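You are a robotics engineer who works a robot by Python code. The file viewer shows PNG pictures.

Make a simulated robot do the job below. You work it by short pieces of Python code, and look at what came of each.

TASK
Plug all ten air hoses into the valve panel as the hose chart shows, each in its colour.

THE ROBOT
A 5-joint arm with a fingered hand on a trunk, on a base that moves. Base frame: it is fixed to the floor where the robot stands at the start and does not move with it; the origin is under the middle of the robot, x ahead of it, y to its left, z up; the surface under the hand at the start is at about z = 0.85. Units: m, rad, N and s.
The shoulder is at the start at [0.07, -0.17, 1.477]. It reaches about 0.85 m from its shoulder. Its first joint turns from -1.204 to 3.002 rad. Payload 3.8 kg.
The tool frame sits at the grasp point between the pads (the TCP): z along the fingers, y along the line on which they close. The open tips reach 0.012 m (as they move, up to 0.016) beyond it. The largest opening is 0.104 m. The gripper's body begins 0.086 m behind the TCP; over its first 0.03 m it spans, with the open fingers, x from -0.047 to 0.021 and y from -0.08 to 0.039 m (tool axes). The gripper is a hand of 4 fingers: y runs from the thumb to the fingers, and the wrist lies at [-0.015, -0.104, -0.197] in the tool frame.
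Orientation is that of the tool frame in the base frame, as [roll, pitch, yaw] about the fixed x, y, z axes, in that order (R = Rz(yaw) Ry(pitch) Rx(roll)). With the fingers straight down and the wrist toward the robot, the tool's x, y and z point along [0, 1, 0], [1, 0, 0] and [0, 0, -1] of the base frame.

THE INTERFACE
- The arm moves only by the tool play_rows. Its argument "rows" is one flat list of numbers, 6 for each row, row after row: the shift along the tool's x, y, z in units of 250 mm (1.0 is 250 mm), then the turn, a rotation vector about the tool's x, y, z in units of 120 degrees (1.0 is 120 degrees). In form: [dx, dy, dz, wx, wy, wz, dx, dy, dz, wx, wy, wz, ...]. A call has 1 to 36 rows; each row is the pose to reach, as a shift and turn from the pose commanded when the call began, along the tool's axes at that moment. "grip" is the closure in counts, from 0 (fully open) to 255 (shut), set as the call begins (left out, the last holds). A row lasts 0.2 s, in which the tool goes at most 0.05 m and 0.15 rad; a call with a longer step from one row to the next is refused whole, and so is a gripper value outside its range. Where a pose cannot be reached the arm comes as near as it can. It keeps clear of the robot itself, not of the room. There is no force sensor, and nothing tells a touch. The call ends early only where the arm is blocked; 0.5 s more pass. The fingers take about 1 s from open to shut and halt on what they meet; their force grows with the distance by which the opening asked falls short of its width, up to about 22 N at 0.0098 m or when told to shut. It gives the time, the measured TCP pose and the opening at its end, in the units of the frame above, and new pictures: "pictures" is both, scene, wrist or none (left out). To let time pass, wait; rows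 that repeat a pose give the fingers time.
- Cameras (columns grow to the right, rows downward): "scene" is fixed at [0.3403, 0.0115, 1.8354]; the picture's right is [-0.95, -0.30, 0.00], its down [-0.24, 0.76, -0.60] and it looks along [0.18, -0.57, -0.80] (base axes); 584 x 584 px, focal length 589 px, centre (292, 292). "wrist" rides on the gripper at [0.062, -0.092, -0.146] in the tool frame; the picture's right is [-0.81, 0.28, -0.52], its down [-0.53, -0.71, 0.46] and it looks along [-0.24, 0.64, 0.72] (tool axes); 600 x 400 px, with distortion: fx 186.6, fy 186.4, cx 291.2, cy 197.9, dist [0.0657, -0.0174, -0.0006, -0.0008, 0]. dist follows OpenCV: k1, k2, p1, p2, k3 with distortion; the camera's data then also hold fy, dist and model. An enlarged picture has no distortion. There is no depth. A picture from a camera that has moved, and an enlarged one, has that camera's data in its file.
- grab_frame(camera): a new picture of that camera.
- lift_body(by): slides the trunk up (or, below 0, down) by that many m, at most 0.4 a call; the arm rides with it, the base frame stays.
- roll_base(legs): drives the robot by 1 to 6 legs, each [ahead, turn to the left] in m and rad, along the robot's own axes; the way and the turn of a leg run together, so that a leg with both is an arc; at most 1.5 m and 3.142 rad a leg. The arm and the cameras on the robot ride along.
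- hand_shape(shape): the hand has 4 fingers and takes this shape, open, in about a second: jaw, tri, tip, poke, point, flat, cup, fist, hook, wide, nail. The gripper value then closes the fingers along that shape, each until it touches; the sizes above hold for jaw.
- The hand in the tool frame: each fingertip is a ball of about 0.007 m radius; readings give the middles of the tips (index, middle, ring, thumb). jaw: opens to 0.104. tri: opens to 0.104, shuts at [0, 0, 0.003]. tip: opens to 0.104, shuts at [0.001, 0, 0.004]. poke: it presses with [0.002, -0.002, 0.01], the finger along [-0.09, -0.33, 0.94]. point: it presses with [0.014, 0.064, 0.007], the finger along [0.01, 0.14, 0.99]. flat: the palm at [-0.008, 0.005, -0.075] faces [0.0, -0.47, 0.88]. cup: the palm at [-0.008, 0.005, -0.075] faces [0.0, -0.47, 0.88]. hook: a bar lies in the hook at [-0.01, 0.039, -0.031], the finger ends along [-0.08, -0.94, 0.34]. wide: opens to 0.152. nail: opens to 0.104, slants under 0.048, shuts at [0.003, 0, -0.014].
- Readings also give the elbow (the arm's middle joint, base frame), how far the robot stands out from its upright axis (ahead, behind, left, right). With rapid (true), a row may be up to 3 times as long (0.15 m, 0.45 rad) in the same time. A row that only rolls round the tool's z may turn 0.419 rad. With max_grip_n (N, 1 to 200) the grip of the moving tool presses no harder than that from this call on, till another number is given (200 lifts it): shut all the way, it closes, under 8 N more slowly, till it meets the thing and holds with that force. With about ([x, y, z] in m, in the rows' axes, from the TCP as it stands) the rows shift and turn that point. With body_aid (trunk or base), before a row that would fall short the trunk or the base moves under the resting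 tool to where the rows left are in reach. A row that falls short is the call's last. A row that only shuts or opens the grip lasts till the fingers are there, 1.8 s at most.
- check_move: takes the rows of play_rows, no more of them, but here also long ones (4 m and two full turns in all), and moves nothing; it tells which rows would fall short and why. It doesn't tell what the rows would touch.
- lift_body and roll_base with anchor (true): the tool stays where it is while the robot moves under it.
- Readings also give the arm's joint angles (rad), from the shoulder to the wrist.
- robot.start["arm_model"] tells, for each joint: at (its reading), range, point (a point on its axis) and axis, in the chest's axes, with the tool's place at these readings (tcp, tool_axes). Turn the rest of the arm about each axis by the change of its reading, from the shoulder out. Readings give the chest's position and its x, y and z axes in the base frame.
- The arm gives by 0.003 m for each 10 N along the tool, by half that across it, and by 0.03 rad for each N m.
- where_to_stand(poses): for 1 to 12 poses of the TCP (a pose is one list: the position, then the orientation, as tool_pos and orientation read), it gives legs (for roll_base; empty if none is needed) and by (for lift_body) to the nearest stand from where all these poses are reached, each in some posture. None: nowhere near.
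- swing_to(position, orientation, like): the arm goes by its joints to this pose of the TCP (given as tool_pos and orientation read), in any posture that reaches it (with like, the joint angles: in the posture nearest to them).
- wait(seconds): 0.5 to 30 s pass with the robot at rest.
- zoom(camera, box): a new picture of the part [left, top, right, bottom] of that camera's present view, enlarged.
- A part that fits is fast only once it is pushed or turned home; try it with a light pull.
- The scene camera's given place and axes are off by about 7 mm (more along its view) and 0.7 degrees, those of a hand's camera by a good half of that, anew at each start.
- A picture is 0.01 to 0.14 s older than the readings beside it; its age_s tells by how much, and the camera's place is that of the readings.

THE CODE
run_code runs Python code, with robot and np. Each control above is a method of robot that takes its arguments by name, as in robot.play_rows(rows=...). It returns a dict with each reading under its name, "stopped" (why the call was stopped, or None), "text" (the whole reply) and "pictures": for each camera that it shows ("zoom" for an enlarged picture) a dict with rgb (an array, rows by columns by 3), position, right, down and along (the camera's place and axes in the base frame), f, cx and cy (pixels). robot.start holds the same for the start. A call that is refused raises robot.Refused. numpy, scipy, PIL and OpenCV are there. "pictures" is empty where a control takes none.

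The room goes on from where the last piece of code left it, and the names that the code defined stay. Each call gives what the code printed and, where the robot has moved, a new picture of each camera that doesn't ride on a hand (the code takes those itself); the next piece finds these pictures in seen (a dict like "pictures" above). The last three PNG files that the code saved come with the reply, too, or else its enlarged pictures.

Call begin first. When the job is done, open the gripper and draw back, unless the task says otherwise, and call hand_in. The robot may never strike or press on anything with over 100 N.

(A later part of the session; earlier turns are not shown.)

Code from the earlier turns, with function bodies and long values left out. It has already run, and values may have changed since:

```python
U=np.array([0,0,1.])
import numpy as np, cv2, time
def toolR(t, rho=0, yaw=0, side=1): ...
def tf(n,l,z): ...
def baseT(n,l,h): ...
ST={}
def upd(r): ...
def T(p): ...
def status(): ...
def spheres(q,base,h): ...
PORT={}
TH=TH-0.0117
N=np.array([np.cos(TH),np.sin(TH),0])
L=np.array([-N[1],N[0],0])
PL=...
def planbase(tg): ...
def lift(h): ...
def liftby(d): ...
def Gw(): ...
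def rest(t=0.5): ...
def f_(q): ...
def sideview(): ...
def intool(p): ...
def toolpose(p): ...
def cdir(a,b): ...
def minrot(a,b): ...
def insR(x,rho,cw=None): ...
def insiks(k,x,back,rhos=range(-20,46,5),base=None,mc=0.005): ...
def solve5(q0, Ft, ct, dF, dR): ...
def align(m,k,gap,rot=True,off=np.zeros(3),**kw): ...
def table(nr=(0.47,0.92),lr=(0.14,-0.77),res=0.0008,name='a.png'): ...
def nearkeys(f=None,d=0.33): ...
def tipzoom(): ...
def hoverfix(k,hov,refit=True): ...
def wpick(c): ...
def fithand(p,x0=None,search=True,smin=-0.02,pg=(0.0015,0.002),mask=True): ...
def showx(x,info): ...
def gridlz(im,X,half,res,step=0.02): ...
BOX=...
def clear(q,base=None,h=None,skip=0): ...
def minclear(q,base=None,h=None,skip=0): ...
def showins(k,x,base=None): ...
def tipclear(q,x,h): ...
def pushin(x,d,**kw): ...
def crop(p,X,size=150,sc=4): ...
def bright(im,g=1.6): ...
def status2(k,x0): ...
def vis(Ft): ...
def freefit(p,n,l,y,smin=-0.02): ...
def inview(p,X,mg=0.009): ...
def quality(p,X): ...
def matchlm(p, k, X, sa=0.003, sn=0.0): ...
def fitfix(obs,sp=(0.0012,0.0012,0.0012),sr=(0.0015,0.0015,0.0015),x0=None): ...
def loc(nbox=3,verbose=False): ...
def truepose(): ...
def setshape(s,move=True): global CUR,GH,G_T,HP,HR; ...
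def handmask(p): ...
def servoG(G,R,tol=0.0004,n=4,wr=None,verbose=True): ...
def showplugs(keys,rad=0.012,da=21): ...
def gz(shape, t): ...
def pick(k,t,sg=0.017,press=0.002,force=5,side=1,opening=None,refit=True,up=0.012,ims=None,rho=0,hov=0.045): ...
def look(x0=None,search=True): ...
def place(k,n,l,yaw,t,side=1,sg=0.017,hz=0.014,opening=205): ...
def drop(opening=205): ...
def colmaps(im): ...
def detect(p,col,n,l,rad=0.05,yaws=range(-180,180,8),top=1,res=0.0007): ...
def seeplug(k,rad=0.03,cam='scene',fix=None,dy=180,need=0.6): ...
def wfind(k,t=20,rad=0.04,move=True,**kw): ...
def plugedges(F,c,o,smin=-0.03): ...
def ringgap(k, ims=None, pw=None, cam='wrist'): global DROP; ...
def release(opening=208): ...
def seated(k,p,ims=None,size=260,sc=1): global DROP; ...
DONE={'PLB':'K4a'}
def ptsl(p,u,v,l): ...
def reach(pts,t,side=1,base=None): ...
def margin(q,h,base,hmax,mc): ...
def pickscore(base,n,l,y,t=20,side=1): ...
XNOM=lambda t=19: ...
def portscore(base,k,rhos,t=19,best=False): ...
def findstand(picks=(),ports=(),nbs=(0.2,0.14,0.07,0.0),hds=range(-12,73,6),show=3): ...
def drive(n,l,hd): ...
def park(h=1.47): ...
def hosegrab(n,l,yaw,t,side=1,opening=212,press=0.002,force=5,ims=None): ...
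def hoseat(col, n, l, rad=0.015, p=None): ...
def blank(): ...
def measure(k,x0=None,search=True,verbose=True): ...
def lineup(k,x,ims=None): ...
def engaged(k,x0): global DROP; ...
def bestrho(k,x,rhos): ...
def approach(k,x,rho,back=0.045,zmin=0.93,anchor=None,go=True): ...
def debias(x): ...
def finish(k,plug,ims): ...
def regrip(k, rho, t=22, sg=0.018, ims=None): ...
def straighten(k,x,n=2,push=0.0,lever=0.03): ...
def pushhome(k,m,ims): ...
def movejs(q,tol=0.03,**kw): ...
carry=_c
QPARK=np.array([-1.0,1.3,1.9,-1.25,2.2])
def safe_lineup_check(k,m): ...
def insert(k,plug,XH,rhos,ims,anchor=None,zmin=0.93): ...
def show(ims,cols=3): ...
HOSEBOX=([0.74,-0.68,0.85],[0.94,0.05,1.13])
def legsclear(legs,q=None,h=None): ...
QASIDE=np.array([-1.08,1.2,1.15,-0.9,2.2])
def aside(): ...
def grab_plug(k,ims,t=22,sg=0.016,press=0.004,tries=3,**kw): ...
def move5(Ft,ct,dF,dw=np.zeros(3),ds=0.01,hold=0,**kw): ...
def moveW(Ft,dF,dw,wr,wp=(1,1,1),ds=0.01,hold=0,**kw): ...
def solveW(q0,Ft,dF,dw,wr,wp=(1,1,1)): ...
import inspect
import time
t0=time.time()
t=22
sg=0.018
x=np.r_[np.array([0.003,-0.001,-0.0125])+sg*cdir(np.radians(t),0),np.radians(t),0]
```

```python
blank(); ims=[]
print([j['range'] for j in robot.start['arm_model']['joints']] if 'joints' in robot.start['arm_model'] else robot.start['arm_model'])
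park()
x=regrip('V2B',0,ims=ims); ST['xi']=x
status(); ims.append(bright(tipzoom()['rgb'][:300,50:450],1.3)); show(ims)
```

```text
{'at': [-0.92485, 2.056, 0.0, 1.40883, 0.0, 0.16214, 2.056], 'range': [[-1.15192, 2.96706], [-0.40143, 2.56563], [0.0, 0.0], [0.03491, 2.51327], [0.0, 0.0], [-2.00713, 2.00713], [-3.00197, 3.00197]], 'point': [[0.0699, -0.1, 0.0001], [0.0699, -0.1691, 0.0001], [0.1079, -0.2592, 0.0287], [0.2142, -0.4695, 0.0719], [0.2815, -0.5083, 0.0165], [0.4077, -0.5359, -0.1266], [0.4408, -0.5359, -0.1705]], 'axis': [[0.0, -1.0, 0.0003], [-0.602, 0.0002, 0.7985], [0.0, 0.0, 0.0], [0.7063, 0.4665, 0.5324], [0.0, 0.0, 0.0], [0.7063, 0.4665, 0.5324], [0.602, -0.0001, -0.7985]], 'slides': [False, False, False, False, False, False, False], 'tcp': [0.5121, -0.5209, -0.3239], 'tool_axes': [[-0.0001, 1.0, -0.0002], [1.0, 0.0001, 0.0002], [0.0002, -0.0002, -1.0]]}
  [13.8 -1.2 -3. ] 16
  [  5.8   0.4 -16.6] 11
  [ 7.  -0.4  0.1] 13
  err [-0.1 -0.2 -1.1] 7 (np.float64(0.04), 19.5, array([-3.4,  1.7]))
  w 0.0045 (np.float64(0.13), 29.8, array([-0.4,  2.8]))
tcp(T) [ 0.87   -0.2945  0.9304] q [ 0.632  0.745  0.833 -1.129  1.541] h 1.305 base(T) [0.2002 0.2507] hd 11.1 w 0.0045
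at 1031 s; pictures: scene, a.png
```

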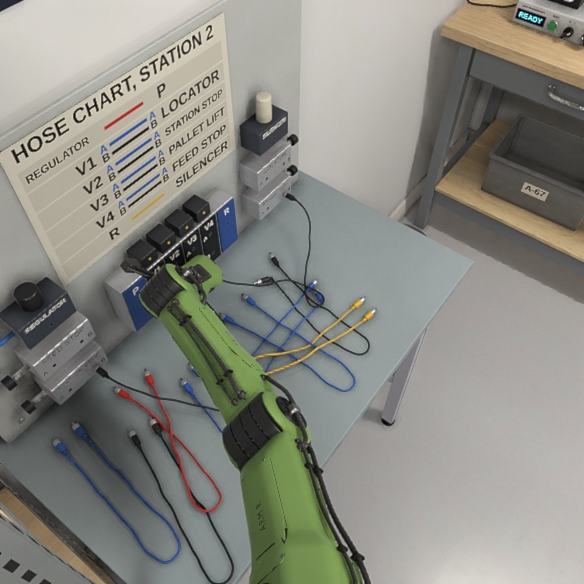

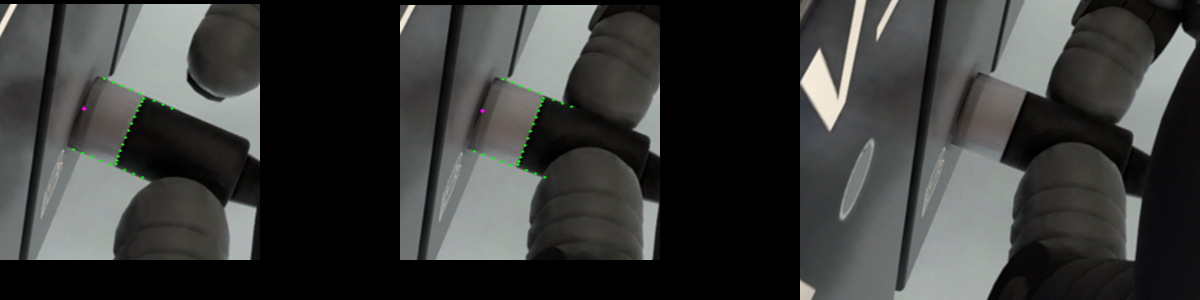

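```python
blank(); ims=[]
straighten('V2B',x,2); pushin(x,0.005*N+0.0005*U); straighten('V2B',x,1); pushin(x,0.004*N+0.0005*U); print(ringgap('V2B',ims))
pushin(x,-0.008*N-0.0005*U); print('after unloading',ringgap('V2B',ims)); show(ims)
```

```text
(np.float64(0.14), 29.3, array([-0.4,  2.8]))
   (np.float64(0.13), 30.0, array([-0.7,  2.7]))
   (np.float64(-0.08), 33.2, array([0.6, 0.1]))
(np.float64(-0.21), 32.0, array([ 1.4, -0.1]))
after unloading (np.float64(-0.28), 34.1, array([ 0.3, -0.4]))
at 1037 s; pictures: scene, a.png
```

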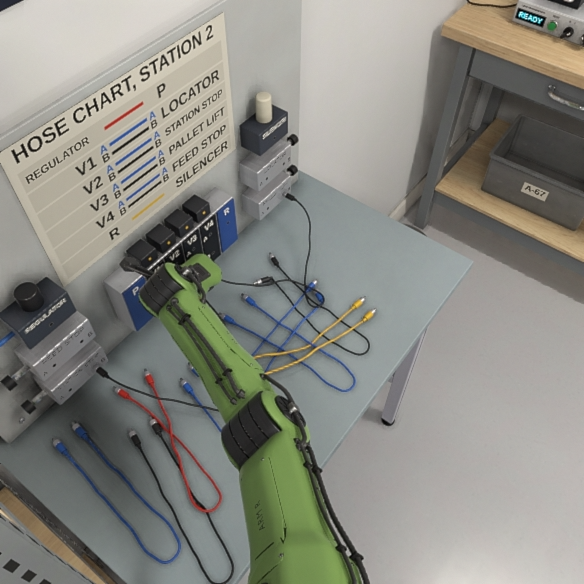

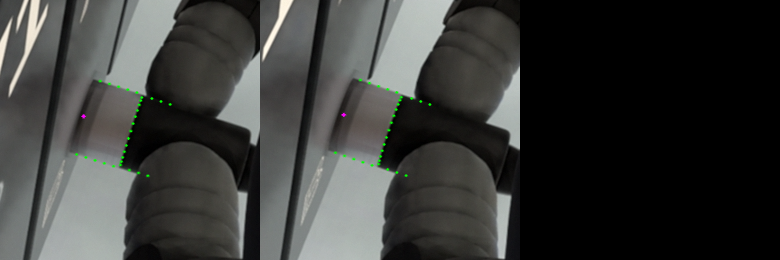

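```python
blank(); ims=[]
finish('V2B','K2b',ims); aside()
for (c,n,l) in (('blue',0.80,0.02),('blue',0.70,0.03),('blue',0.62,0.035),('blue',0.8,0.058),('blue',0.7,0.07)):
    try:
        h=hoseat(c,n,l); print(h,findstand(picks=[(h[0],h[1],h[2],20)]))
    except Exception as e: print('err',repr(e))
table()
```

```text
V2B seated: gap -0.13 off [-0.   0.1] ang [ 0.  -0.6] rms 0.06 used 0.95 loc 22
err KeyError('blue')
err KeyError('blue')
err KeyError('blue')
err KeyError('blue')
err KeyError('blue')
at 1054 s; pictures: scene, a.png
```

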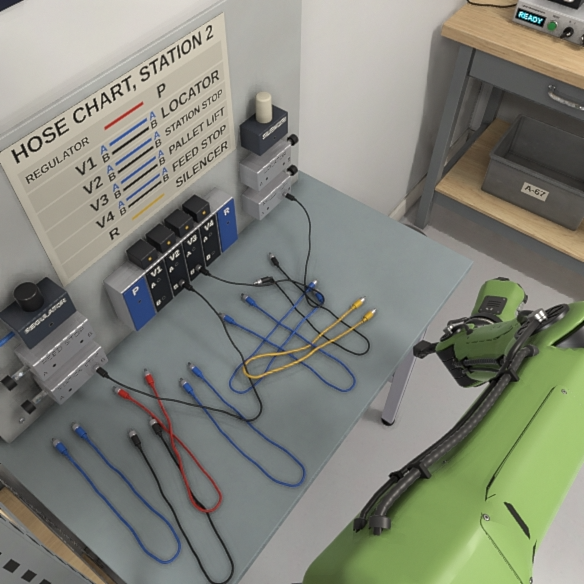

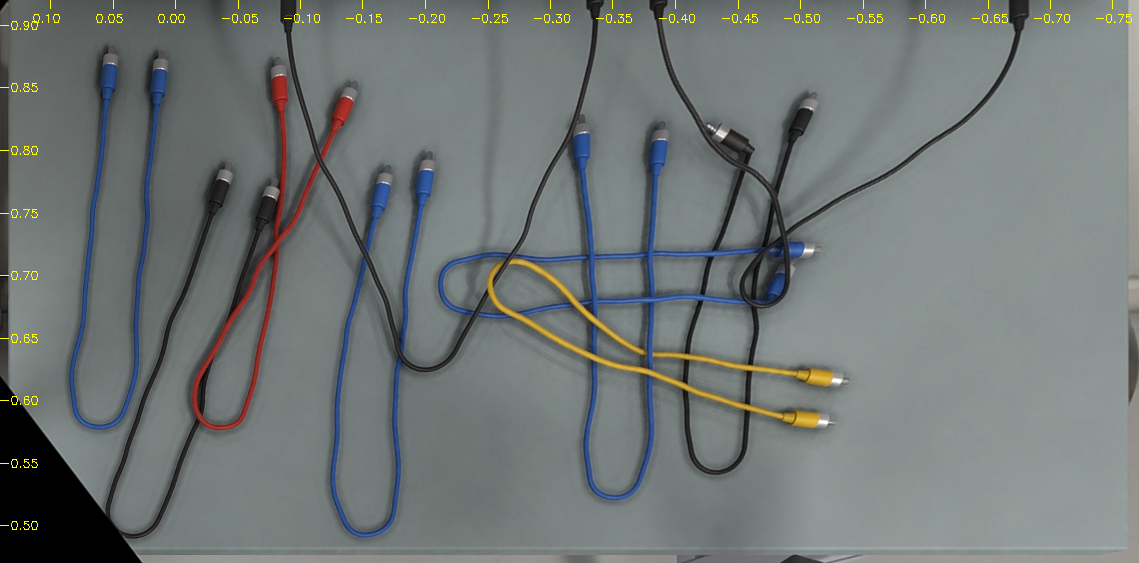

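```python
blank()
for (c,n,l) in (('B',0.80,0.02),('B',0.70,0.03),('B',0.62,0.035),('B',0.8,0.058),('B',0.7,0.07)):
    try:
        h=hoseat(c,n,l); print(np.round(h,3),findstand(picks=[(h[0],h[1],h[2],20)]))
    except Exception as e: print('err',repr(e))
for k in ('K1a','K1b','B2a','B2b','R1b','R1a'):
    n,l,y=PL[k][:3]; print(k,findstand(picks=[(n,l,y,22)]))
print('STA',findstand(ports=[('STA',(-10,-5,0,5,10))]))
print('STA',findstand(ports=[('STA',(-10,-5,0))]))
print('FDB',findstand(ports=[('FDB',(-10,-5,0,5,10))]))
print('FDA',findstand(ports=[('FDA',(-10,-5,0,5,10))]))
print('REG',findstand(ports=[('REG',(-10,-5,0,5,10))]))
```

```text
current -1.00 of 0 []
[ 0.8    0.019 -7.398] (-1, None)
current -1.00 of 0 []
[ 0.7    0.029 -7.439] (-1, None)
current -1.00 of 0 []
[  0.62    0.033 -11.021] (-1, None)
current -1.00 of 0 []
[ 0.8    0.059 -5.673] (-1, None)
current -1.00 of 0 []
[ 0.7    0.071 -6.193] (-1, None)
current -1.00 of 66 [(0.98, 0.07, 0.226, 42), (0.89, 0.14, 0.306, 30), (0.88, 0.2, 0.346, 24)]
K1a (-1, (0.98, 0.07, 0.226, 42))
current -1.00 of 97 [(1.0, 0.2, 0.428, 12), (1.0, 0.2, 0.388, 18), (0.96, 0.14, 0.388, 18)]
K1b (-1, (1.0, 0.2, 0.428, 12))
current 0.15 of 137 [(0.97, 0.2, 0.297, 12), (1.0, 0.2, 0.257, 18), (1.0, 0.2, 0.337, 12)]
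B2a (np.float64(0.15274488380993953), (0.97, 0.2, 0.297, 12))
current 0.96 of 144 [(0.98, 0.2, 0.262, 12), (1.0, 0.2, 0.302, 12), (1.0, 0.2, 0.262, 18)]
B2b (np.float64(0.9645551611524161), (0.98, 0.2, 0.262, 12))
current -1.00 of 0 []
R1b (-1, None)
current -1.00 of 126 [(1.0, 0.2, 0.297, 18), (1.0, 0.2, 0.257, 24), (1.0, 0.2, 0.377, 12)]
R1a (-1, (1.0, 0.2, 0.297, 18))
current -1.00 of 142 [(1.0, 0.2, 0.322, 18), (1.0, 0.2, 0.282, 24), (1.0, 0.2, 0.242, 30)]
STA (-1, (1.0, 0.2, 0.322, 18))
current -1.00 of 83 [(0.98, 0.2, 0.282, 30), (0.98, 0.14, 0.242, 36), (0.89, 0.2, 0.322, 24)]
STA (-1, (0.98, 0.2, 0.282, 30))
current -1.00 of 162 [(1.0, 0.2, 0.386, 12), (0.99, 0.2, 0.346, 18), (0.98, 0.2, 0.306, 24)]
FDB (-1, (1.0, 0.2, 0.386, 12))
current -1.00 of 118 [(0.91, 0.14, 0.282, 30), (0.75, 0.2, 0.322, 24), (0.78, 0.14, 0.322, 24)]
FDA (-1, (0.91, 0.14, 0.282, 30))
current -1.00 of 77 [(0.77, 0.07, 0.294, 36), (0.68, 0.07, 0.294, 42), (0.32, 0.14, 0.334, 24)]
REG (-1, (0.77, 0.07, 0.294, 36))
at 1054 s; pictures: a.png
```

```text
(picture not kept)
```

```python
blank()
import io,contextlib
def fs(**kw):
    with contextlib.redirect_stdout(io.StringIO()): return findstand(**kw)
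t0=time.time()
for (n,l) in ((0.62,0.033),(0.75,0.025)):
    for y in (-10,10,25):
        print((n,l,y),[(t,fs(picks=[(n,l,y,t)])[1]) for t in (5,20,35)])
print([(t,y,fs(picks=[(0.58,0.06,y,t)])[1]) for t in (10,25) for y in (60,90)])
print(time.time()-t0)
```

```text
(0.62, 0.033, -10) [(5, None), (20, None), (35, None)]
(0.62, 0.033, 10) [(5, None), (20, None), (35, (1.0, 0.14, 0.413, 12))]
(0.62, 0.033, 25) [(5, None), (20, (0.97, 0.14, 0.333, 12)), (35, (1.0, 0.07, 0.333, 12))]
(0.75, 0.025, -10) [(5, None), (20, None), (35, None)]
(0.75, 0.025, 10) [(5, None), (20, None), (35, None)]
(0.75, 0.025, 25) [(5, None), (20, (1.0, 0.2, 0.365, 12)), (35, (1.0, 0.2, 0.325, 12))]
[(10, 60, (1.0, 0.14, 0.28, 12)), (10, 90, (0.97, 0.14, 0.32, 24)), (25, 60, (1.0, 0.14, 0.36, 12)), (25, 90, (0.99, 0.14, 0.28, 18))]
17.090664625167847
## gobase (n, l, hd) ('baseT', 'np', 'radians', 'planbase', 'print', 'round', 'tolist', 'upd', 'robot', 'roll_base', 'status') ['legs', 3] 

## margin (q, h, base, hmax, mc) ('min', 'QR', 'abs', 'clear', 'values') [0, 1, 0.3, 0.06, 1.12, 2, 0.35, 0.4, 1.9, 3, 1.0, 9, 0.004] 

## graspik (G, yaw, t, side=1, base=None, rho=0) ('toolR', 'ST', 'ikall', 'G_T', 'score', 'nearest') ['base', 0, 0.05, 1, 0.0, 0.95] 

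## ikall (p, R, base) ('rotm', 'np', 'array', 'T', 'W_T', 'SH', 'A_T', 'HS', 'arm3', 'where', 'wristq', 'abs', 'QR', 'append', 'float') [2, 0, 1, -1, 0.004]
at 1054 s; pictures: a.png
```

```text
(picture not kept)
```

```python
blank()
t0=time.time()
def stands(l0,nbs=(0.2,0.14,0.07,0.0),hds=range(-12,73,6)):
    return [(nb,lb,hd) for nb in nbs for lb in np.arange(l0-0.1,l0+0.62,0.04) for hd in hds]
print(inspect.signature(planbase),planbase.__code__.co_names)
PS={}
def portstands(k,rhos,thr=0.6):
    out=[]
    for nb,lb,hd in stands(PORT[k]@L):
        if lb>0.45 and nb>0.15: continue
        s=portscore(baseT(nb,lb,np.radians(hd)),k,rhos)
        if s>thr: out.append((s,nb,round(lb,3),hd))
    PS[k]=out; return out
o=portstands('STA',(-5,0,5,10)); print(len(o),time.time()-t0)
def pickmap(k,ns,ls,ys,t=22):
    for n in ns:
        row=[]
        for l in ls:
            ok=[y for y in ys if any(pickscore(baseT(nb,lb,np.radians(hd)),n,l,y,t)>0.6 for s,nb,lb,hd in PS[k])]
            row.append('%4s..%-4s'%((ok[0],ok[-1]) if ok else ('','')))
        print('%.2f'%n,' '.join(row))
print('    ',' '.join('%10.2f'%l for l in (0.04,0.02,0.0,-0.02,-0.05,-0.1,-0.2)))
pickmap('STA',(0.82,0.78,0.7,0.62,0.55),(0.04,0.02,0.0,-0.02,-0.05,-0.1,-0.2),(-30,-15,0,10,20,30,45,60))
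print(time.time()-t0)
```

```text
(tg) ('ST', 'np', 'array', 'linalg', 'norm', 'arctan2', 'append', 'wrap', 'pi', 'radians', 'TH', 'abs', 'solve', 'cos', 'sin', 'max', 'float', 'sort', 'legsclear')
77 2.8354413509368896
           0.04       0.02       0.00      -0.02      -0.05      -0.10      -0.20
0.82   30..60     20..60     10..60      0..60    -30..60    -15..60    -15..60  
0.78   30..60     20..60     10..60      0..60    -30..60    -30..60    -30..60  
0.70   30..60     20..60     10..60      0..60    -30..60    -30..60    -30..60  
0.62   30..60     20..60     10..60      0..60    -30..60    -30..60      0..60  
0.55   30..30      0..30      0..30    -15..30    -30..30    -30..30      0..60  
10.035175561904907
at 1054 s; pictures: a.png
```

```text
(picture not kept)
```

```python
blank()
t0=time.time()
RH={'V4B':(10,15,20,25),'V1B':(-10,-5,0,5),'PLA':(-10,-5,0,5),'LOB':(-10,-5,0),'LOA':(-10,-5,0,5),'SIL':(-10,-5,0,5,10,15),'FDB':(-10,-5,0,5,10),'FDA':(-10,-5,0,5),'REG':(-10,-5,0,5,10)}
for k in RH:
    o=portstands(k,RH[k],0.75)
    print(k,len(o))
    for nb in (0.2,0.14,0.07):
        print('   ',nb,' '.join('%d:[%.2f,%.2f]'%(hd,min(a[2] for a in o if a[1]==nb and a[3]==hd),max(a[2] for a in o if a[1]==nb and a[3]==hd)) for hd in range(-12,73,6) if any(a[1]==nb and a[3]==hd for a in o)))
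print(time.time()-t0)
```

```text
V4B 66
    0.2 0:[-0.04,0.12] 6:[-0.12,0.12] 12:[-0.12,0.04] 18:[-0.17,-0.04] 24:[-0.28,-0.12] 30:[-0.28,-0.24] 36:[-0.24,-0.24] 42:[-0.41,-0.41]
    0.14 6:[-0.09,-0.09] 12:[-0.09,-0.01] 18:[-0.20,-0.01] 24:[-0.28,-0.04] 30:[-0.33,-0.12] 36:[-0.33,-0.20] 42:[-0.45,-0.28] 48:[-0.41,-0.36] 60:[-0.48,-0.48]
    0.07 24:[-0.12,-0.12] 30:[-0.17,-0.09] 36:[-0.36,-0.17] 42:[-0.36,-0.24] 48:[-0.48,-0.33] 54:[-0.45,-0.41]
V1B 102
    0.2 12:[0.17,0.29] 18:[0.09,0.33] 24:[0.05,0.29] 30:[0.01,0.25] 36:[-0.07,0.13] 42:[-0.07,0.05]
    0.14 18:[0.21,0.25] 24:[0.09,0.29] 30:[0.01,0.25] 36:[-0.03,0.17] 42:[-0.11,0.13] 48:[-0.19,0.01] 54:[-0.23,-0.07] 60:[-0.31,-0.15] 66:[-0.27,-0.23] 72:[-0.35,-0.35]
    0.07 36:[0.01,0.09] 42:[-0.07,0.13] 48:[-0.15,0.05] 54:[-0.19,-0.03] 60:[-0.27,-0.11]
PLA 84
    0.2 12:[-0.14,-0.02] 18:[-0.22,-0.02] 24:[-0.26,-0.06] 30:[-0.30,-0.10] 36:[-0.38,-0.22] 42:[-0.42,-0.34] 54:[-0.46,-0.46]
    0.14 18:[-0.10,-0.10] 24:[-0.22,-0.02] 30:[-0.30,-0.14] 36:[-0.34,-0.18] 42:[-0.42,-0.26] 48:[-0.50,-0.34] 54:[-0.54,-0.42] 60:[-0.62,-0.50] 66:[-0.66,-0.58] 72:[-0.66,-0.66]
    0.07 36:[-0.30,-0.22] 42:[-0.38,-0.26] 48:[-0.46,-0.34] 54:[-0.50,-0.42] 60:[-0.58,-0.50]
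LOB 52
    0.2 12:[-0.11,-0.03] 18:[-0.19,-0.03] 24:[-0.27,-0.07] 30:[-0.23,-0.23] 36:[-0.31,-0.31]
    0.14 24:[-0.23,-0.07] 30:[-0.31,-0.11] 36:[-0.31,-0.23] 42:[-0.39,-0.35]
    0.07 36:[-0.27,-0.19] 42:[-0.39,-0.23] 48:[-0.47,-0.31] 54:[-0.51,-0.39] 60:[-0.59,-0.51]
LOA 63
    0.2 12:[-0.14,0.02] 18:[-0.22,0.02] 24:[-0.22,-0.02] 30:[-0.18,-0.18] 36:[-0.26,-0.26]
    0.14 18:[-0.10,-0.06] 24:[-0.22,-0.02] 30:[-0.30,-0.06] 36:[-0.26,-0.18] 42:[-0.34,-0.30]
    0.07 36:[-0.30,-0.14] 42:[-0.38,-0.18] 48:[-0.46,-0.26] 54:[-0.46,-0.34] 60:[-0.58,-0.46]
SIL 39
    0.2 0:[-0.09,-0.09] 6:[-0.05,-0.05] 12:[-0.17,-0.01] 18:[-0.13,-0.01]
    0.14 12:[-0.21,-0.13] 18:[-0.13,-0.09] 24:[-0.21,-0.05] 30:[-0.25,-0.05]
    0.07 30:[-0.37,-0.25] 36:[-0.33,-0.21] 42:[-0.53,-0.17] 48:[-0.41,-0.17]
FDB 58
    0.2 6:[0.39,0.39] 12:[0.31,0.39] 18:[0.23,0.39] 24:[0.27,0.39] 30:[0.31,0.31] 36:[0.23,0.23]
    0.14 18:[0.31,0.31] 24:[0.27,0.39] 30:[0.19,0.35] 36:[0.07,0.31] 42:[0.15,0.19]
    0.07 30:[0.23,0.27] 36:[0.15,0.31] 42:[0.07,0.27] 48:[-0.01,0.23] 54:[-0.09,0.15] 60:[-0.09,0.03]
FDA 17
    0.2 18:[0.32,0.32] 24:[0.32,0.32]
    0.14 24:[0.32,0.36] 30:[0.24,0.32]
    0.07 36:[0.24,0.24] 42:[0.16,0.24] 48:[0.08,0.16] 54:[0.08,0.08] 60:[-0.04,0.00]
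REG 14
    0.2 12:[0.37,0.37]
    0.14 24:[0.33,0.33] 30:[0.29,0.37]
    0.07 30:[0.25,0.29] 36:[0.21,0.29] 42:[0.17,0.29] 48:[0.13,0.17]
27.740319967269897
at 1054 s; pictures: a.png
```

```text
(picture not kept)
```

```python
blank()
h=hoseat('R',0.578,-0.04); print(h)
h2=hoseat('R',0.61,-0.066); print(h2)
print(findstand(picks=[(h[0],h[1],85,20),(0.575,-0.10,85,20)]))
print(findstand(picks=[(h[0],h[1],85,20),(0.575,-0.10,85,20),(0.70,-0.055,-15,20)]))
print(findstand(picks=[(h[0],h[1],85,20),(0.575,-0.10,85,20),(0.75,-0.072,-18,22)]))
print(findstand(picks=[(h[0],h[1],70,20),(0.575,-0.10,70,20),(0.75,-0.072,-18,22)]))
```

```text
(np.float64(0.5791482827791866), np.float64(-0.0398016177584658), -80.19809270409021)
(np.float64(0.6112199612441832), np.float64(-0.06147964872887776), -15.103271079942784)
current 0.87 of 248 [(0.99, 0.14, 0.26, 18), (0.99, 0.14, 0.22, 18), (1.0, 0.14, 0.3, 0)]
(np.float64(0.87232788674997), (0.99, 0.14, 0.26, 18))
current -1.00 of 47 [(0.99, 0.14, 0.38, 18), (0.97, 0.14, 0.42, 18), (1.0, 0.07, 0.38, 24)]
(-1, (0.99, 0.14, 0.38, 18))
current -1.00 of 35 [(0.99, 0.07, 0.38, 24), (0.92, 0.14, 0.38, 18), (0.89, 0.14, 0.42, 18)]
(-1, (0.99, 0.07, 0.38, 24))
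current -1.00 of 24 [(0.96, 0.2, 0.42, 12), (0.99, 0.07, 0.38, 24), (0.9, 0.14, 0.38, 18)]
(-1, (0.96, 0.2, 0.42, 12))
at 1054 s; pictures: a.png
```

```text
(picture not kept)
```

```python
blank(); ims=[]
park()
print([round(pickscore(ST['base'],h[0],h[1],y,20),2) for y in (75,85,90,95)],[round(pickscore(ST['base'],0.57,-0.1,y,20),2) for y in (75,85,90,95)])
hosegrab(h[0],h[1],85,20,opening=212,ims=ims)
carry(tf(0.572,-0.105,Gw()[2]),toolR(np.radians(20),0,np.radians(85))); rest()
ims.append(bright(tipzoom()['rgb'][:300,50:450],1.3))
drop(212); aside(); show(ims); table(name='b.png')
```

```text
[1.0, np.float64(0.88), np.float64(0.82), np.float64(0.76)] [1.0, np.float64(0.86), np.float64(0.79), np.float64(0.73)]
short by [-0.053  0.051 -0.029 -0.3    0.21 ] []
short by [-0.013 -0.001 -0.012 -0.117  0.053] []
hose width 0.0
at 1093 s; pictures: scene, a.png, b.png
```

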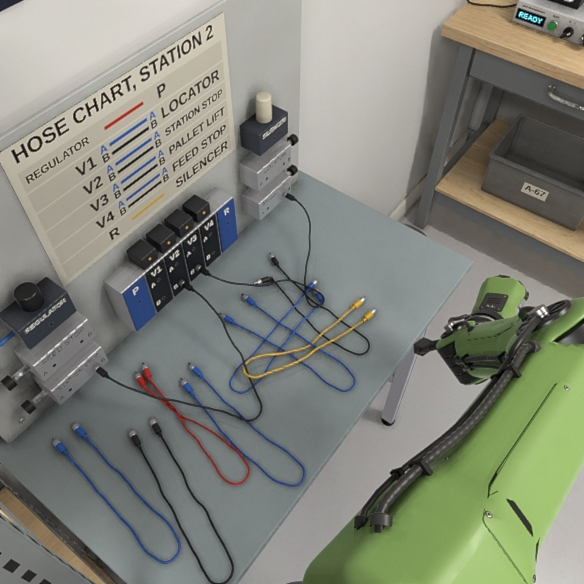

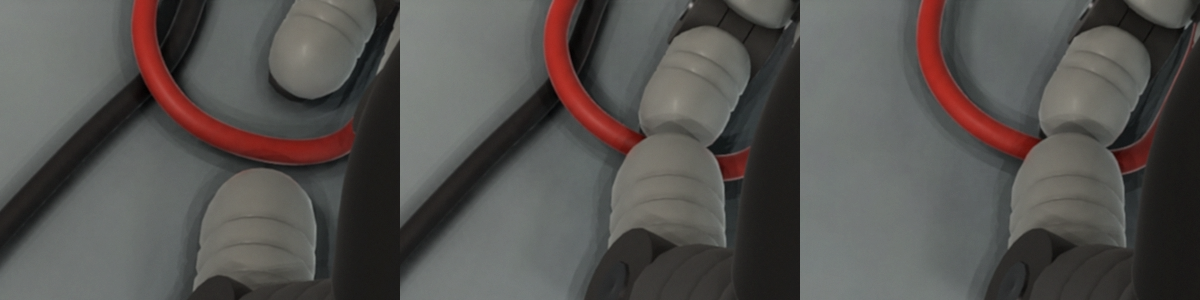

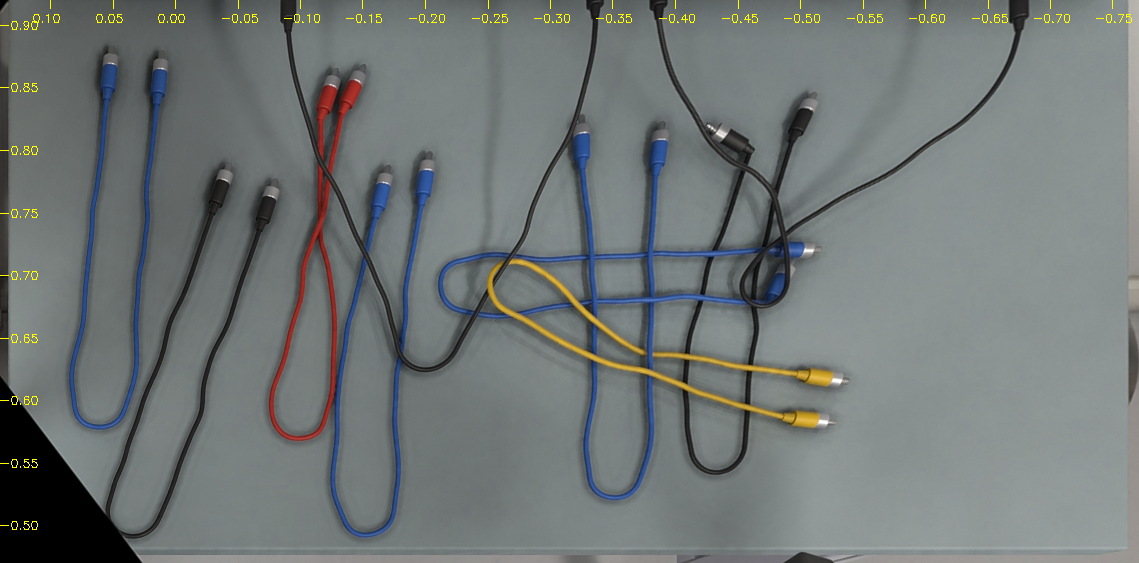

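```python
blank()
print({k:np.round(v,3).tolist() for k,v in BOX.items()})
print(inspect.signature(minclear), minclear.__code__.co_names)
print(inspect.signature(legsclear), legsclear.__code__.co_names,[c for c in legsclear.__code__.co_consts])
def plugclear(q,h,base,k,hose=0.0):
    P,r=spheres(q,base,h); A=PORT[k]; pts=np.array([A-s*N for s in np.linspace(0.003,0.036+hose,14)])
    d=np.linalg.norm(P[:,None]-pts[None],axis=2)-r[:,None]-0.007
    i=np.unravel_index(np.argmin(d),d.shape); return round(d.min(),4),int(i[0])
def nb_check(k,others,rhos,base):
    for rho,q,h in insiks(k,XNOM,0.0,rhos=rhos,base=base,mc=0.001):
        if margin(q,h,base,1.48,0.003)>0.3: print(k,rho,[(o,plugclear(q,h,base,o)) for o in others])
nb_check('STA',['FDB','STB'],(-10,-5,0,5,10),baseT(0.2,0.282,np.radians(30)))
nb_check('PLA',['LOB','PLB'],(-10,-5,0,5,10),baseT(0.2,-0.2,np.radians(27)))
```

```text
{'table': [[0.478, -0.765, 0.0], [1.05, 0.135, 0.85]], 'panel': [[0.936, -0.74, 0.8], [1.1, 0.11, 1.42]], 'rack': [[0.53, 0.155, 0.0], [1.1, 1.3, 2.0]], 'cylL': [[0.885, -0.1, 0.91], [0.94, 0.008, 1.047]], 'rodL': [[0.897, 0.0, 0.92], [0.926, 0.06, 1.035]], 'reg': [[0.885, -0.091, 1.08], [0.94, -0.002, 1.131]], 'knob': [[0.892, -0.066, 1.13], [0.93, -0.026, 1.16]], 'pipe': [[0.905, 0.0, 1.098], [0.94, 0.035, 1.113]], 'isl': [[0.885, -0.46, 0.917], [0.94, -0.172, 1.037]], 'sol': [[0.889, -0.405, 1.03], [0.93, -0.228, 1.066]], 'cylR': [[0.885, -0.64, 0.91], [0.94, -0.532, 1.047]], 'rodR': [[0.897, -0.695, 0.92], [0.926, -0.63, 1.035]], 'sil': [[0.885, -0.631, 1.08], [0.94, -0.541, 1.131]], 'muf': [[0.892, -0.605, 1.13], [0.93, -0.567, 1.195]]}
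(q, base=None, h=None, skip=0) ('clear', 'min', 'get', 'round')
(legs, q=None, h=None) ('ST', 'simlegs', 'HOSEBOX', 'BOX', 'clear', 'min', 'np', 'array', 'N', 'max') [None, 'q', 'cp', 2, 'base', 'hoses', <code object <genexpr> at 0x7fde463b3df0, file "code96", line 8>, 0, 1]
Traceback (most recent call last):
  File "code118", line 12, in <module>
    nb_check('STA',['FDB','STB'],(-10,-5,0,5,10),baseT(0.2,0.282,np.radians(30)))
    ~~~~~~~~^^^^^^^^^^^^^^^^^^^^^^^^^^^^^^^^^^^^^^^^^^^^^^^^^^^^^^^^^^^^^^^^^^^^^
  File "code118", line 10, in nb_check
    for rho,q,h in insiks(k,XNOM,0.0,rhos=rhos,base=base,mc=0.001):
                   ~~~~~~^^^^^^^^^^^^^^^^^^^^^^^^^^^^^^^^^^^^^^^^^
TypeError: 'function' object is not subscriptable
at 1093 s; pictures: a.png
```

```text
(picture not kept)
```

```python
blank()
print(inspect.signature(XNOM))
XN=XNOM(19); print(XN)
def nb_check(k,others,rhos,base):
    for rho,q,h in insiks(k,XN,0.0,rhos=rhos,base=base,mc=0.001):
        if margin(q,h,base,1.48,0.003)>0.3: print(k,rho,[(o,plugclear(q,h,base,o),plugclear(q,h,base,o,0.02)[0]) for o in others])
nb_check('STA',['FDB','STB'],(-10,-5,0,5,10),baseT(0.2,0.282,np.radians(30)))
nb_check('PLA',['LOB','PLB'],(-10,-5,0,5,10),baseT(0.2,-0.2,np.radians(27)))
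nb_check('V2A',['V1A','V3A','V1B','V2B','V3B'],(-10,-5,0,5,10,15),baseT(0.2,0.15,np.radians(20)))
print(HOSEBOX)
```

```text
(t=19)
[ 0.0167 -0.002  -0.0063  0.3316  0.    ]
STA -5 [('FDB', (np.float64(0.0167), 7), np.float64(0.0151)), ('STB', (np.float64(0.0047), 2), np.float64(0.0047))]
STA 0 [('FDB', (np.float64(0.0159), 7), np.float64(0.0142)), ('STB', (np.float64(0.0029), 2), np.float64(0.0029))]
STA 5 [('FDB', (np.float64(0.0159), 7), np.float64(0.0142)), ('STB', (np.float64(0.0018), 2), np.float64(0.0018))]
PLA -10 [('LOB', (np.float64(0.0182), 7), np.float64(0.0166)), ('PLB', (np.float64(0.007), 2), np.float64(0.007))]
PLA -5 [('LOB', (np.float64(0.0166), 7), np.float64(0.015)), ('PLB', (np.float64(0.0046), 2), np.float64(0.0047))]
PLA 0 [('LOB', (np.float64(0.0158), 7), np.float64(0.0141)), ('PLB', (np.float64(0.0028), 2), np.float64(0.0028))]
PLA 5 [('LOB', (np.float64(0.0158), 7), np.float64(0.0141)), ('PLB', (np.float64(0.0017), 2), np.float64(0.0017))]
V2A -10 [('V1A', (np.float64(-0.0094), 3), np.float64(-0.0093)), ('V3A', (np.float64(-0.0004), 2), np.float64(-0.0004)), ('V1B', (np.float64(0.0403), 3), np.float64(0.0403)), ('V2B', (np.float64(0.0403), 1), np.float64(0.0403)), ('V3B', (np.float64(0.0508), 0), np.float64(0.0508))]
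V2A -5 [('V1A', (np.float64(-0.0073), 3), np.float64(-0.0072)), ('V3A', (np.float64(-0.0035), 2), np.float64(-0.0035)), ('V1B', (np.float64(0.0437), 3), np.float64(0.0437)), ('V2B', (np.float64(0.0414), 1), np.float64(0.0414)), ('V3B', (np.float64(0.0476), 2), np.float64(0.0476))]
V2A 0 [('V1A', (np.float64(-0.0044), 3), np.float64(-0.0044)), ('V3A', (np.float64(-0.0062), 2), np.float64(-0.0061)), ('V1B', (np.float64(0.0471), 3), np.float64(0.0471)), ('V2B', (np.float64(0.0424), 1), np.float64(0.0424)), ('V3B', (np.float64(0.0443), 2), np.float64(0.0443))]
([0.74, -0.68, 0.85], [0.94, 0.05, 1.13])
at 1093 s; pictures: a.png
```

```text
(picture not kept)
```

```python
blank()
ls=(-0.15,-0.2,-0.25,-0.3,-0.4)
print('    ',' '.join('%10.2f'%l for l in ls))
pickmap('V4B',(0.75,0.68,0.62,0.58,0.54),ls,(-30,-15,0,10,20,30,45,60))
h=hoseat('K',0.70,-0.055); print(h)
for y in (0,15,30):
    print(y,findstand(picks=[(h[0],h[1],h[2],20),(0.57,-0.25,y,20),(0.52,-0.26,y,20)]))
    print(y,findstand(picks=[(h[0],h[1],h[2]+20,20),(0.57,-0.25,y,20),(0.52,-0.26,y,20)]))
```

```text
-0.15      -0.20      -0.25      -0.30      -0.40
0.75   45..60     30..60     20..60     10..60    -15..60  
0.68   45..60     20..60     10..60      0..60    -15..60  
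0.62   45..60     30..60     10..60      0..60    -30..60  
0.58   45..60     45..60     10..60      0..60    -30..60  
0.54   60..60     45..60     30..60      0..60    -30..60  
(np.float64(0.7002415489983368), np.float64(-0.05431340506672684), -19.382235949769946)
current -1.00 of 0 []
0 (-1, None)
current -1.00 of 0 []
0 (-1, None)
current -1.00 of 5 [(0.37, 0.2, 0.406, 12), (0.28, 0.2, 0.446, 12), (0.22, 0.2, 0.406, 18)]
15 (-1, (0.37, 0.2, 0.406, 12))
current -1.00 of 6 [(0.37, 0.2, 0.406, 12), (0.28, 0.2, 0.446, 12), (0.17, 0.2, 0.406, 18)]
15 (-1, (0.37, 0.2, 0.406, 12))
current -1.00 of 18 [(0.86, 0.2, 0.406, 12), (0.92, 0.2, 0.446, 12), (0.84, 0.14, 0.406, 18)]
30 (-1, (0.86, 0.2, 0.406, 12))
current -1.00 of 34 [(0.91, 0.2, 0.406, 12), (0.79, 0.2, 0.366, 6), (0.84, 0.2, 0.406, 6)]
30 (-1, (0.91, 0.2, 0.406, 12))
at 1093 s; pictures: a.png
```

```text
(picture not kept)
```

```python
blank()
def turnstands(pk,k,rhos,nbs=(0.2,0.14,0.07),show=4):
    out=[]; n,l,y,t=pk; l0=(PORT[k]@L+l)/2
    for nb in nbs:
        for lb in np.arange(l0-0.1,min(l0+0.66,0.45),0.04):
            a=[(pickscore(baseT(nb,lb,np.radians(hd)),n,l,y,t),hd) for hd in range(-30,85,6)]
            if max(a)[0]<0.3: continue
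            b=[(portscore(baseT(nb,lb,np.radians(hd)),k,rhos),hd) for hd in range(-18,73,6)]
            s,_,h1,h2=max((min(x[0],y_[0],0.9),-abs(x[1]-y_[1]),x[1],y_[1]) for x in a for y_ in b)
            if s>0.3: out.append((round(float(s),2),nb,round(float(lb),3),h1,h2))
    out.sort(key=lambda o:(-o[0],abs(o[3]-o[4]))); print(pk,k,out[:show]); return out
for pk in ((0.68,-0.055,-10,22),(0.68,-0.055,10,22),(0.66,-0.06,30,22),(0.75,-0.072,-18,22)): turnstands(pk,'V4B',RH['V4B'])
```

```text
(0.68, -0.055, -10, 22) V4B [(0.52, 0.07, -0.04, 60, 30), (0.43, 0.2, 0.12, 48, 6), (0.35, 0.14, 0.04, 54, 18), (0.35, 0.07, -0.32, 84, 48)]
(0.68, -0.055, 10, 22) V4B [(0.69, 0.2, 0.12, 48, 6), (0.68, 0.14, -0.0, 60, 18), (0.67, 0.07, -0.16, 72, 36), (0.65, 0.07, -0.24, 78, 42)]
(0.66, -0.06, 30, 22) V4B [(0.9, 0.07, -0.083, 66, 30), (0.9, 0.07, -0.163, 72, 30), (0.88, 0.14, -0.003, 60, 18), (0.86, 0.07, -0.123, 66, 24)]
(0.75, -0.072, -18, 22) V4B [(0.71, 0.07, -0.129, 66, 24), (0.65, 0.07, -0.049, 60, 30), (0.56, 0.2, 0.191, 36, 6), (0.48, 0.07, -0.209, 72, 36)]
at 1093 s; pictures: a.png
```

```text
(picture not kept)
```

```python
blank()
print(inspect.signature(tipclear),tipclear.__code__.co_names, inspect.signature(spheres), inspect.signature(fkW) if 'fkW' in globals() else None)
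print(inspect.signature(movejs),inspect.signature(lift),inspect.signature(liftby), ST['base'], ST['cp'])
def turnfine(pk,k,rhos,nbs,lbs,show=5):
    out=[]; n,l,y,t=pk
    for nb in nbs:
        for lb in lbs:
            a=[(pickscore(baseT(nb,lb,np.radians(hd)),n,l,y,t),hd) for hd in range(-30,85,3)]
            if max(a)[0]<0.3: continue
            b=[(portscore(baseT(nb,lb,np.radians(hd)),k,rhos),hd) for hd in range(-18,73,3)]
            s,_,h1,h2=max((min(x[0],y_[0],0.9),-abs(x[1]-y_[1]),x[1],y_[1]) for x in a for y_ in b)
            if s>0.3: out.append((round(float(s),2),nb,round(float(lb),3),h1,h2))
    out.sort(key=lambda o:(-o[0],abs(o[3]-o[4]))); print(pk,k,out[:show]); return out
seeplug('K1b'); seeplug('K1a')
t0=time.time()
o=turnfine((*PL['K1b'][:3],22),'V4B',(10,15,20),(0.2,0.17,0.14,0.1,0.07),np.arange(-0.16,0.24,0.04),12); print(time.time()-t0)
```

```text
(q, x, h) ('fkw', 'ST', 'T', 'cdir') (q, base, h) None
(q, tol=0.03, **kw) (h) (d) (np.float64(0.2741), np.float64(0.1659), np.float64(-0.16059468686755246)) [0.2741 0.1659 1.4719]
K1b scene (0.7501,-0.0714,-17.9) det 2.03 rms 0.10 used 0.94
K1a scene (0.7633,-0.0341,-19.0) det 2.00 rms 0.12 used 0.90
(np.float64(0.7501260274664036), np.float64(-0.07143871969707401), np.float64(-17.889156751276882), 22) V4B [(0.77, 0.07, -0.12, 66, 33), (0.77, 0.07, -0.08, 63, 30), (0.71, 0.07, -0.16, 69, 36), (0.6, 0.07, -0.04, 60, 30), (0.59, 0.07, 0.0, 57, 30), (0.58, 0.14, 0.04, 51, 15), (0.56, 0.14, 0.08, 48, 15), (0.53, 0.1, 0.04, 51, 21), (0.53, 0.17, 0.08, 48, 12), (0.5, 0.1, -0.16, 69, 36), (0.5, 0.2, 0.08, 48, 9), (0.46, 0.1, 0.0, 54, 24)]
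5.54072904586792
at 1093 s; pictures: a.png
```

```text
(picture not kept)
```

```python
blank(); ims=[]
def head(): return np.degrees(ST['base'][2]-TH)
def tipat(q,x,h,base):
    b0=ST['base']; ST['base']=base
    try: return np.array(tipclear(q,x,h))
    finally: ST['base']=b0
def plugsclear(q,h,base=None,skip=()):
    base=ST['base'] if base is None else base
    return min([(plugclear(q,h,base,k,0.015)[0],k) for k in DONE if k not in skip])
def turnhold(k,x,rho,hd2,z=0.97,back=0.13,dh=8,go=True):
    b=ST['base']; hd1=head(); B=lambda hd:(b[0],b[1],TH+np.radians(hd)); ct=cdir(*x[3:5])
    r_,q2,h2=max(insiks(k,x,0.0,rhos=[rho],base=B(hd2),mc=0.003),key=lambda s:margin(s[1],s[2],B(hd2),1.48,0.003))
    ST['base']=B(hd2)
    try:
        for s in range(6): q2=solve5(q2,x[:3],ct,-back/6*N,np.eye(3))
    finally: ST['base']=b
    q1=ST['q'].copy(); ns=int(abs(hd2-hd1)/dh)+1; plan=[]; qp,hp=q1,hd1
    hz=lambda q:min(1.483,1.3+z-tipat(q,x,1.3,b)[2])
    for s in np.linspace(0,1,ns+1)[1:]:
        q=q1+(q2-q1)*s; hd=hd1+(hd2-hd1)*s; h=max(hz(qp),hz(q))
        P=[(qp,a) for a in np.linspace(hp,hd,3)]+[(qp+(q-qp)*u,hd) for u in (0.5,1)]
        c=min(min(clear(a,B(e),h).values()) for a,e in P); cp_=min(plugsclear(a,h,B(e)) for a,e in P); tt=np.array([tipat(a,x,h,B(e)) for a,e in P])
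        print('  hd %.0f h %.3f clear %.3f plugs %s tip %s .. %s'%(hd,h,c,cp_,tt[2].round(2),tt[-1].round(2))); assert not go or (c>0.015 and cp_[0]>0.01)
        plan.append((hd,q,h)); qp,hp=q,hd
    if not go: return
    for hd,q,h in plan:
        lift(h); upd(robot.roll_base(legs=[[0,float(np.radians(hd-head()))]])); movejs(q,ds=0.02,da=0.08)
    rest(); status()
drive(0.07,-0.10,65); park()
print(pickscore(ST['base'],*PL['K1b'][:3],22), portscore((ST['base'][0],ST['base'][1],TH+np.radians(30)),'V4B',(10,15,20),best=True))
XH=grab_plug('K1b',ims,opening=208,off=-0.0025); show(ims)
```

```text
legs None None
Traceback (most recent call last):
  File "code123", line 29, in <module>
    drive(0.07,-0.10,65); park()
    ~~~~~^^^^^^^^^^^^^^^
AssertionError
at 1096 s; pictures: scene, a.png
```

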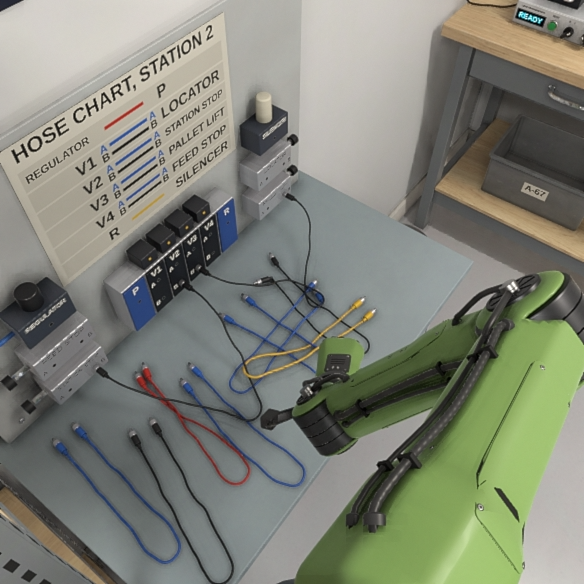

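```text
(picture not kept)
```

```python
blank(); ims=[]
drive(0.07,-0.10,30)
print(QPARK,QASIDE)
for a in (0,0.25,0.5,1):
    print(a,legsclear([[0,np.radians(35)]],QPARK+(QASIDE-QPARK)*a,1.47))
```

```text
legs [[0.0, 0.156], [-0.407, 0.0], [0.0, -1.047], [0.329, 0.0], [0.0, 1.222]] 0.1403727212449274
tcp(T) [ 0.5369 -0.5035  1.007 ] q [-0.991  1.292  1.901 -1.251  2.189] h 1.472 base(T) [ 0.0708 -0.1006] hd 29.2 w 0.0173
[-1.    1.3   1.9  -1.25  2.2 ] [-1.08  1.2   1.15 -0.9   2.2 ]
0 (0.057171673220234726, np.float64(0.07083591388364788), np.float64(0.07083591388364788))
0.25 (0.03464111171743277, np.float64(0.07083591388364788), np.float64(0.07083591388364788))
0.5 (0.022000000000000002, np.float64(0.07083591388364788), np.float64(0.07083591388364788))
1 (0.012000000000000004, np.float64(0.07083591388364788), np.float64(0.07083591388364788))
at 1107 s; pictures: scene, a.png
```

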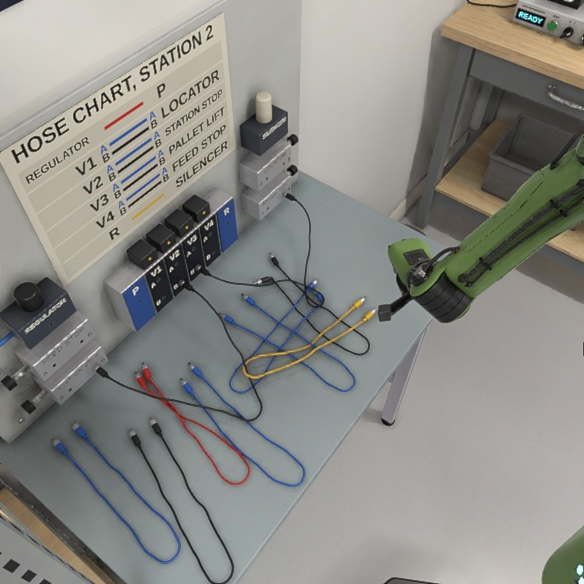

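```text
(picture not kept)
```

```python
blank(); ims=[]
def turnto(hd,mc=0.03):
    a=float(np.radians(hd-head())); c=legsclear([[0,a]]); assert c[0]>mc,c
    upd(robot.roll_base(legs=[[0,a]])); status()
turnto(65)
print(pickscore(ST['base'],*PL['K1b'][:3],22), portscore((ST['base'][0],ST['base'][1],TH+np.radians(30)),'V4B',(10,15,20),best=True))
XH=grab_plug('K1b',ims,opening=208,off=-0.0025); show(ims)
```

```text
tcp(T) [ 0.6853 -0.1585  1.0066] q [-0.986  1.286  1.899 -1.253  2.182] h 1.472 base(T) [ 0.0713 -0.1007] hd 64.7 w 0.0173
0.7869635835839106 (np.float64(0.05689389067216), 15)
pick K1b [ 0.33  0.63  0.75 -1.62  2.76] 1.391 ('table', 0.007) ('rack', 0.049)
  refit [-0.1  0.2] -0.8 rms 0.07 used 0.91
  err [ -0.4  -0.4 -20.6] [ 0.   0.1 -0.9] loc 5
  down [ -4.4 -10.8  -9.3] [[0.0026, 0.0168, -0.0133], [0.003, -0.0171, -0.015]]
  width 0.0067 0.0055
  F [16.2 -4.1 -1.8] pitch 25.0 side -3.5 grip at -16.0 off y -1.1 out 2.7 rms 0.08 used 0.83 sd [0.2 0.4 0.7 0.8 0.6]
  F [16.8 -1.4 -1.1] pitch 25.2 side 3.7 grip at -16.7 off y -0.5 out 3.1 rms 0.06 used 0.78 sd [0.2 0.5 0.7 0.9 0.6]
  poor grip, again
K1b wrist (0.7499,-0.0724,-19.6) det 1.76 rms 0.14 used 0.92
pick K1b [ 0.35  0.63  0.71 -1.62  2.78] 1.392 ('table', 0.007) ('rack', 0.049)
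  refit [0.2 0.1] -0.5 rms 0.07 used 0.92
  err [  0.5  -0.6 -19.9] [ 0.2 -0.1 -0.6] loc 4
  down [ 0.1 -0.2 -2.5] [[0.0028, 0.0159, -0.0144], [0.0023, -0.0168, -0.0152]]
  width 0.0092 0.0078
  F [19.  -2.  -6.1] pitch 22.2 side -1.8 grip at -16.6 off y 0.5 out -1.5 rms 0.07 used 0.74 sd [0.2 0.4 0.6 0.9 0.7]
  F [18.6 -3.2 -5.5] pitch 22.0 side -3.4 grip at -16.6 off y -0.2 out -0.8 rms 0.06 used 0.73 sd [0.2 0.4 0.6 0.9 0.6]
at 1143 s; pictures: scene, a.png
```

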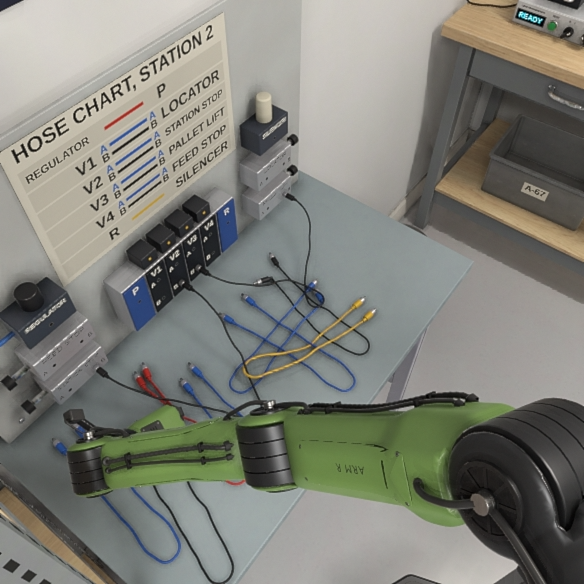

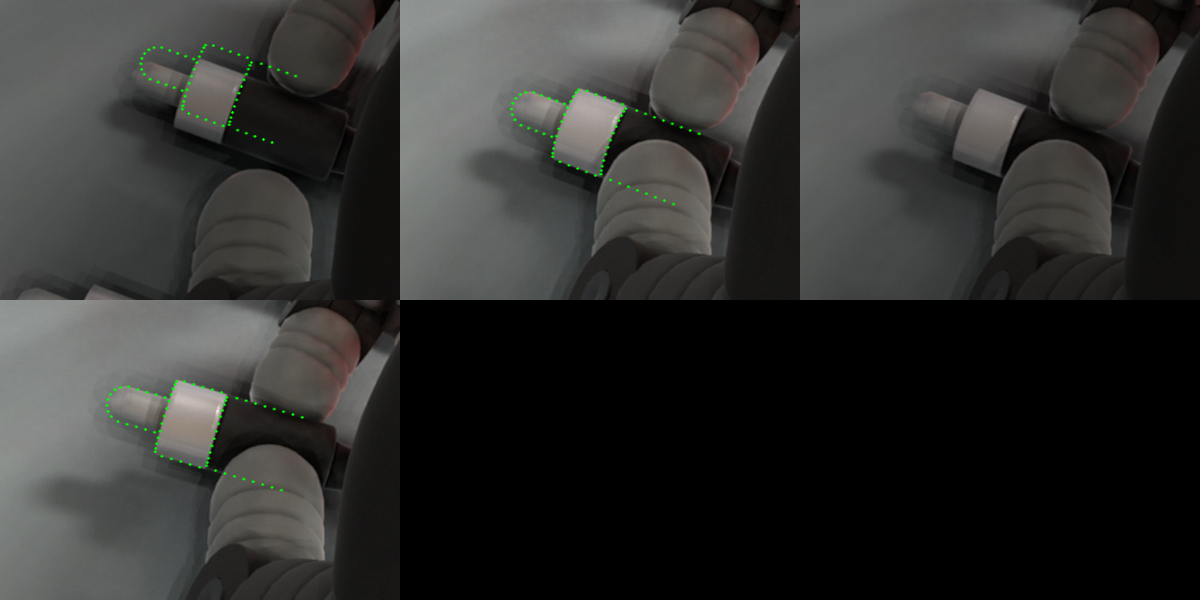

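```python
blank()
def scanhd(k,x,hds,rhos,others=()):
    b=ST['base']
    for hd in hds:
        B=(b[0],b[1],TH+np.radians(hd))
        for rho,q,h in insiks(k,x,0.0,rhos=rhos,base=B,mc=0.001):
            m=margin(q,h,B,1.48,0.003)
            if m>0.2: print(hd,rho,q.round(2),round(h,3),'m %.2f'%m,minclear(q,B,h,9),[(o,plugclear(q,h,B,o)[0].item()) for o in others])
scanhd('V4B',XH,range(18,40,3),(5,10,15,20),['V3B'])
```

```text
24 20 [ 1.09  0.67  0.82 -1.67  1.67] 1.147 m 0.45 ('isl', 0.025) [('V3B', 0.0079)]
24 20 [ 0.98  0.6   0.45 -1.22  1.76] 1.311 m 0.26 ('isl', 0.025) [('V3B', 0.0079)]
27 15 [ 0.94  0.71  0.87 -1.62  1.72] 1.189 m 0.94 ('isl', 0.025) [('V3B', 0.0046)]
27 15 [ 0.86  0.67  0.72 -1.4   1.79] 1.274 m 0.92 ('isl', 0.025) [('V3B', 0.0046)]
30 15 [ 0.85  0.68  0.45 -1.15  1.83] 1.344 m 0.26 ('isl', 0.025) [('V3B', 0.0046)]
33 10 [ 0.73  0.74  0.64 -1.27  1.88] 1.328 m 0.72 ('isl', 0.025) [('V3B', 0.0012)]
36 5 [ 0.64  0.81  0.78 -1.37  1.92] 1.305 m 1.00 ('sol', 0.023) [('V3B', -0.0021)]
36 10 [ 0.74  0.76  0.43 -1.1   1.91] 1.367 m 0.21 ('isl', 0.025) [('V3B', 0.0013)]
39 5 [ 0.62  0.81  0.57 -1.19  1.97] 1.357 m 0.56 ('sol', 0.023) [('V3B', -0.002)]
at 1143 s; pictures: a.png
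```

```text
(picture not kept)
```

```python
blank()
turnhold('V4B',XH,15,27,go=False)
turnhold('V4B',XH,15,27,z=0.99,back=0.16,go=False)
```

```text
hd 57 h 1.483 clear 0.050 plugs (np.float64(0.0613), 'STB') tip [ 0.78 -0.08  0.95] .. [ 0.79 -0.01  1.  ]
  hd 50 h 1.458 clear 0.051 plugs (np.float64(0.0585), 'STB') tip [ 0.79 -0.01  0.97] .. [0.8  0.05 1.02]
  hd 42 h 1.403 clear 0.043 plugs (np.float64(0.0561), 'STB') tip [0.8  0.05 0.97] .. [0.8  0.11 1.03]
  hd 35 h 1.343 clear 0.048 plugs (np.float64(0.0487), 'V2B') tip [0.8  0.11 0.97] .. [0.79 0.15 1.03]
  hd 27 h 1.279 clear 0.084 plugs (np.float64(0.0421), 'V2B') tip [0.79 0.15 0.97] .. [0.77 0.18 1.03]
  hd 57 h 1.483 clear 0.050 plugs (np.float64(0.0613), 'STB') tip [ 0.78 -0.08  0.95] .. [ 0.79 -0.01  1.  ]
  hd 50 h 1.477 clear 0.058 plugs (np.float64(0.0744), 'STB') tip [ 0.79 -0.01  0.99] .. [0.79 0.06 1.05]
  hd 42 h 1.422 clear 0.054 plugs (np.float64(0.0746), 'STB') tip [0.79 0.06 0.99] .. [0.78 0.11 1.05]
  hd 35 h 1.360 clear 0.062 plugs (np.float64(0.0699), 'V2B') tip [0.78 0.11 0.99] .. [0.77 0.15 1.05]
  hd 27 h 1.297 clear 0.102 plugs (np.float64(0.0704), 'V2B') tip [0.77 0.15 0.99] .. [0.74 0.18 1.05]
at 1143 s; pictures: a.png
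```

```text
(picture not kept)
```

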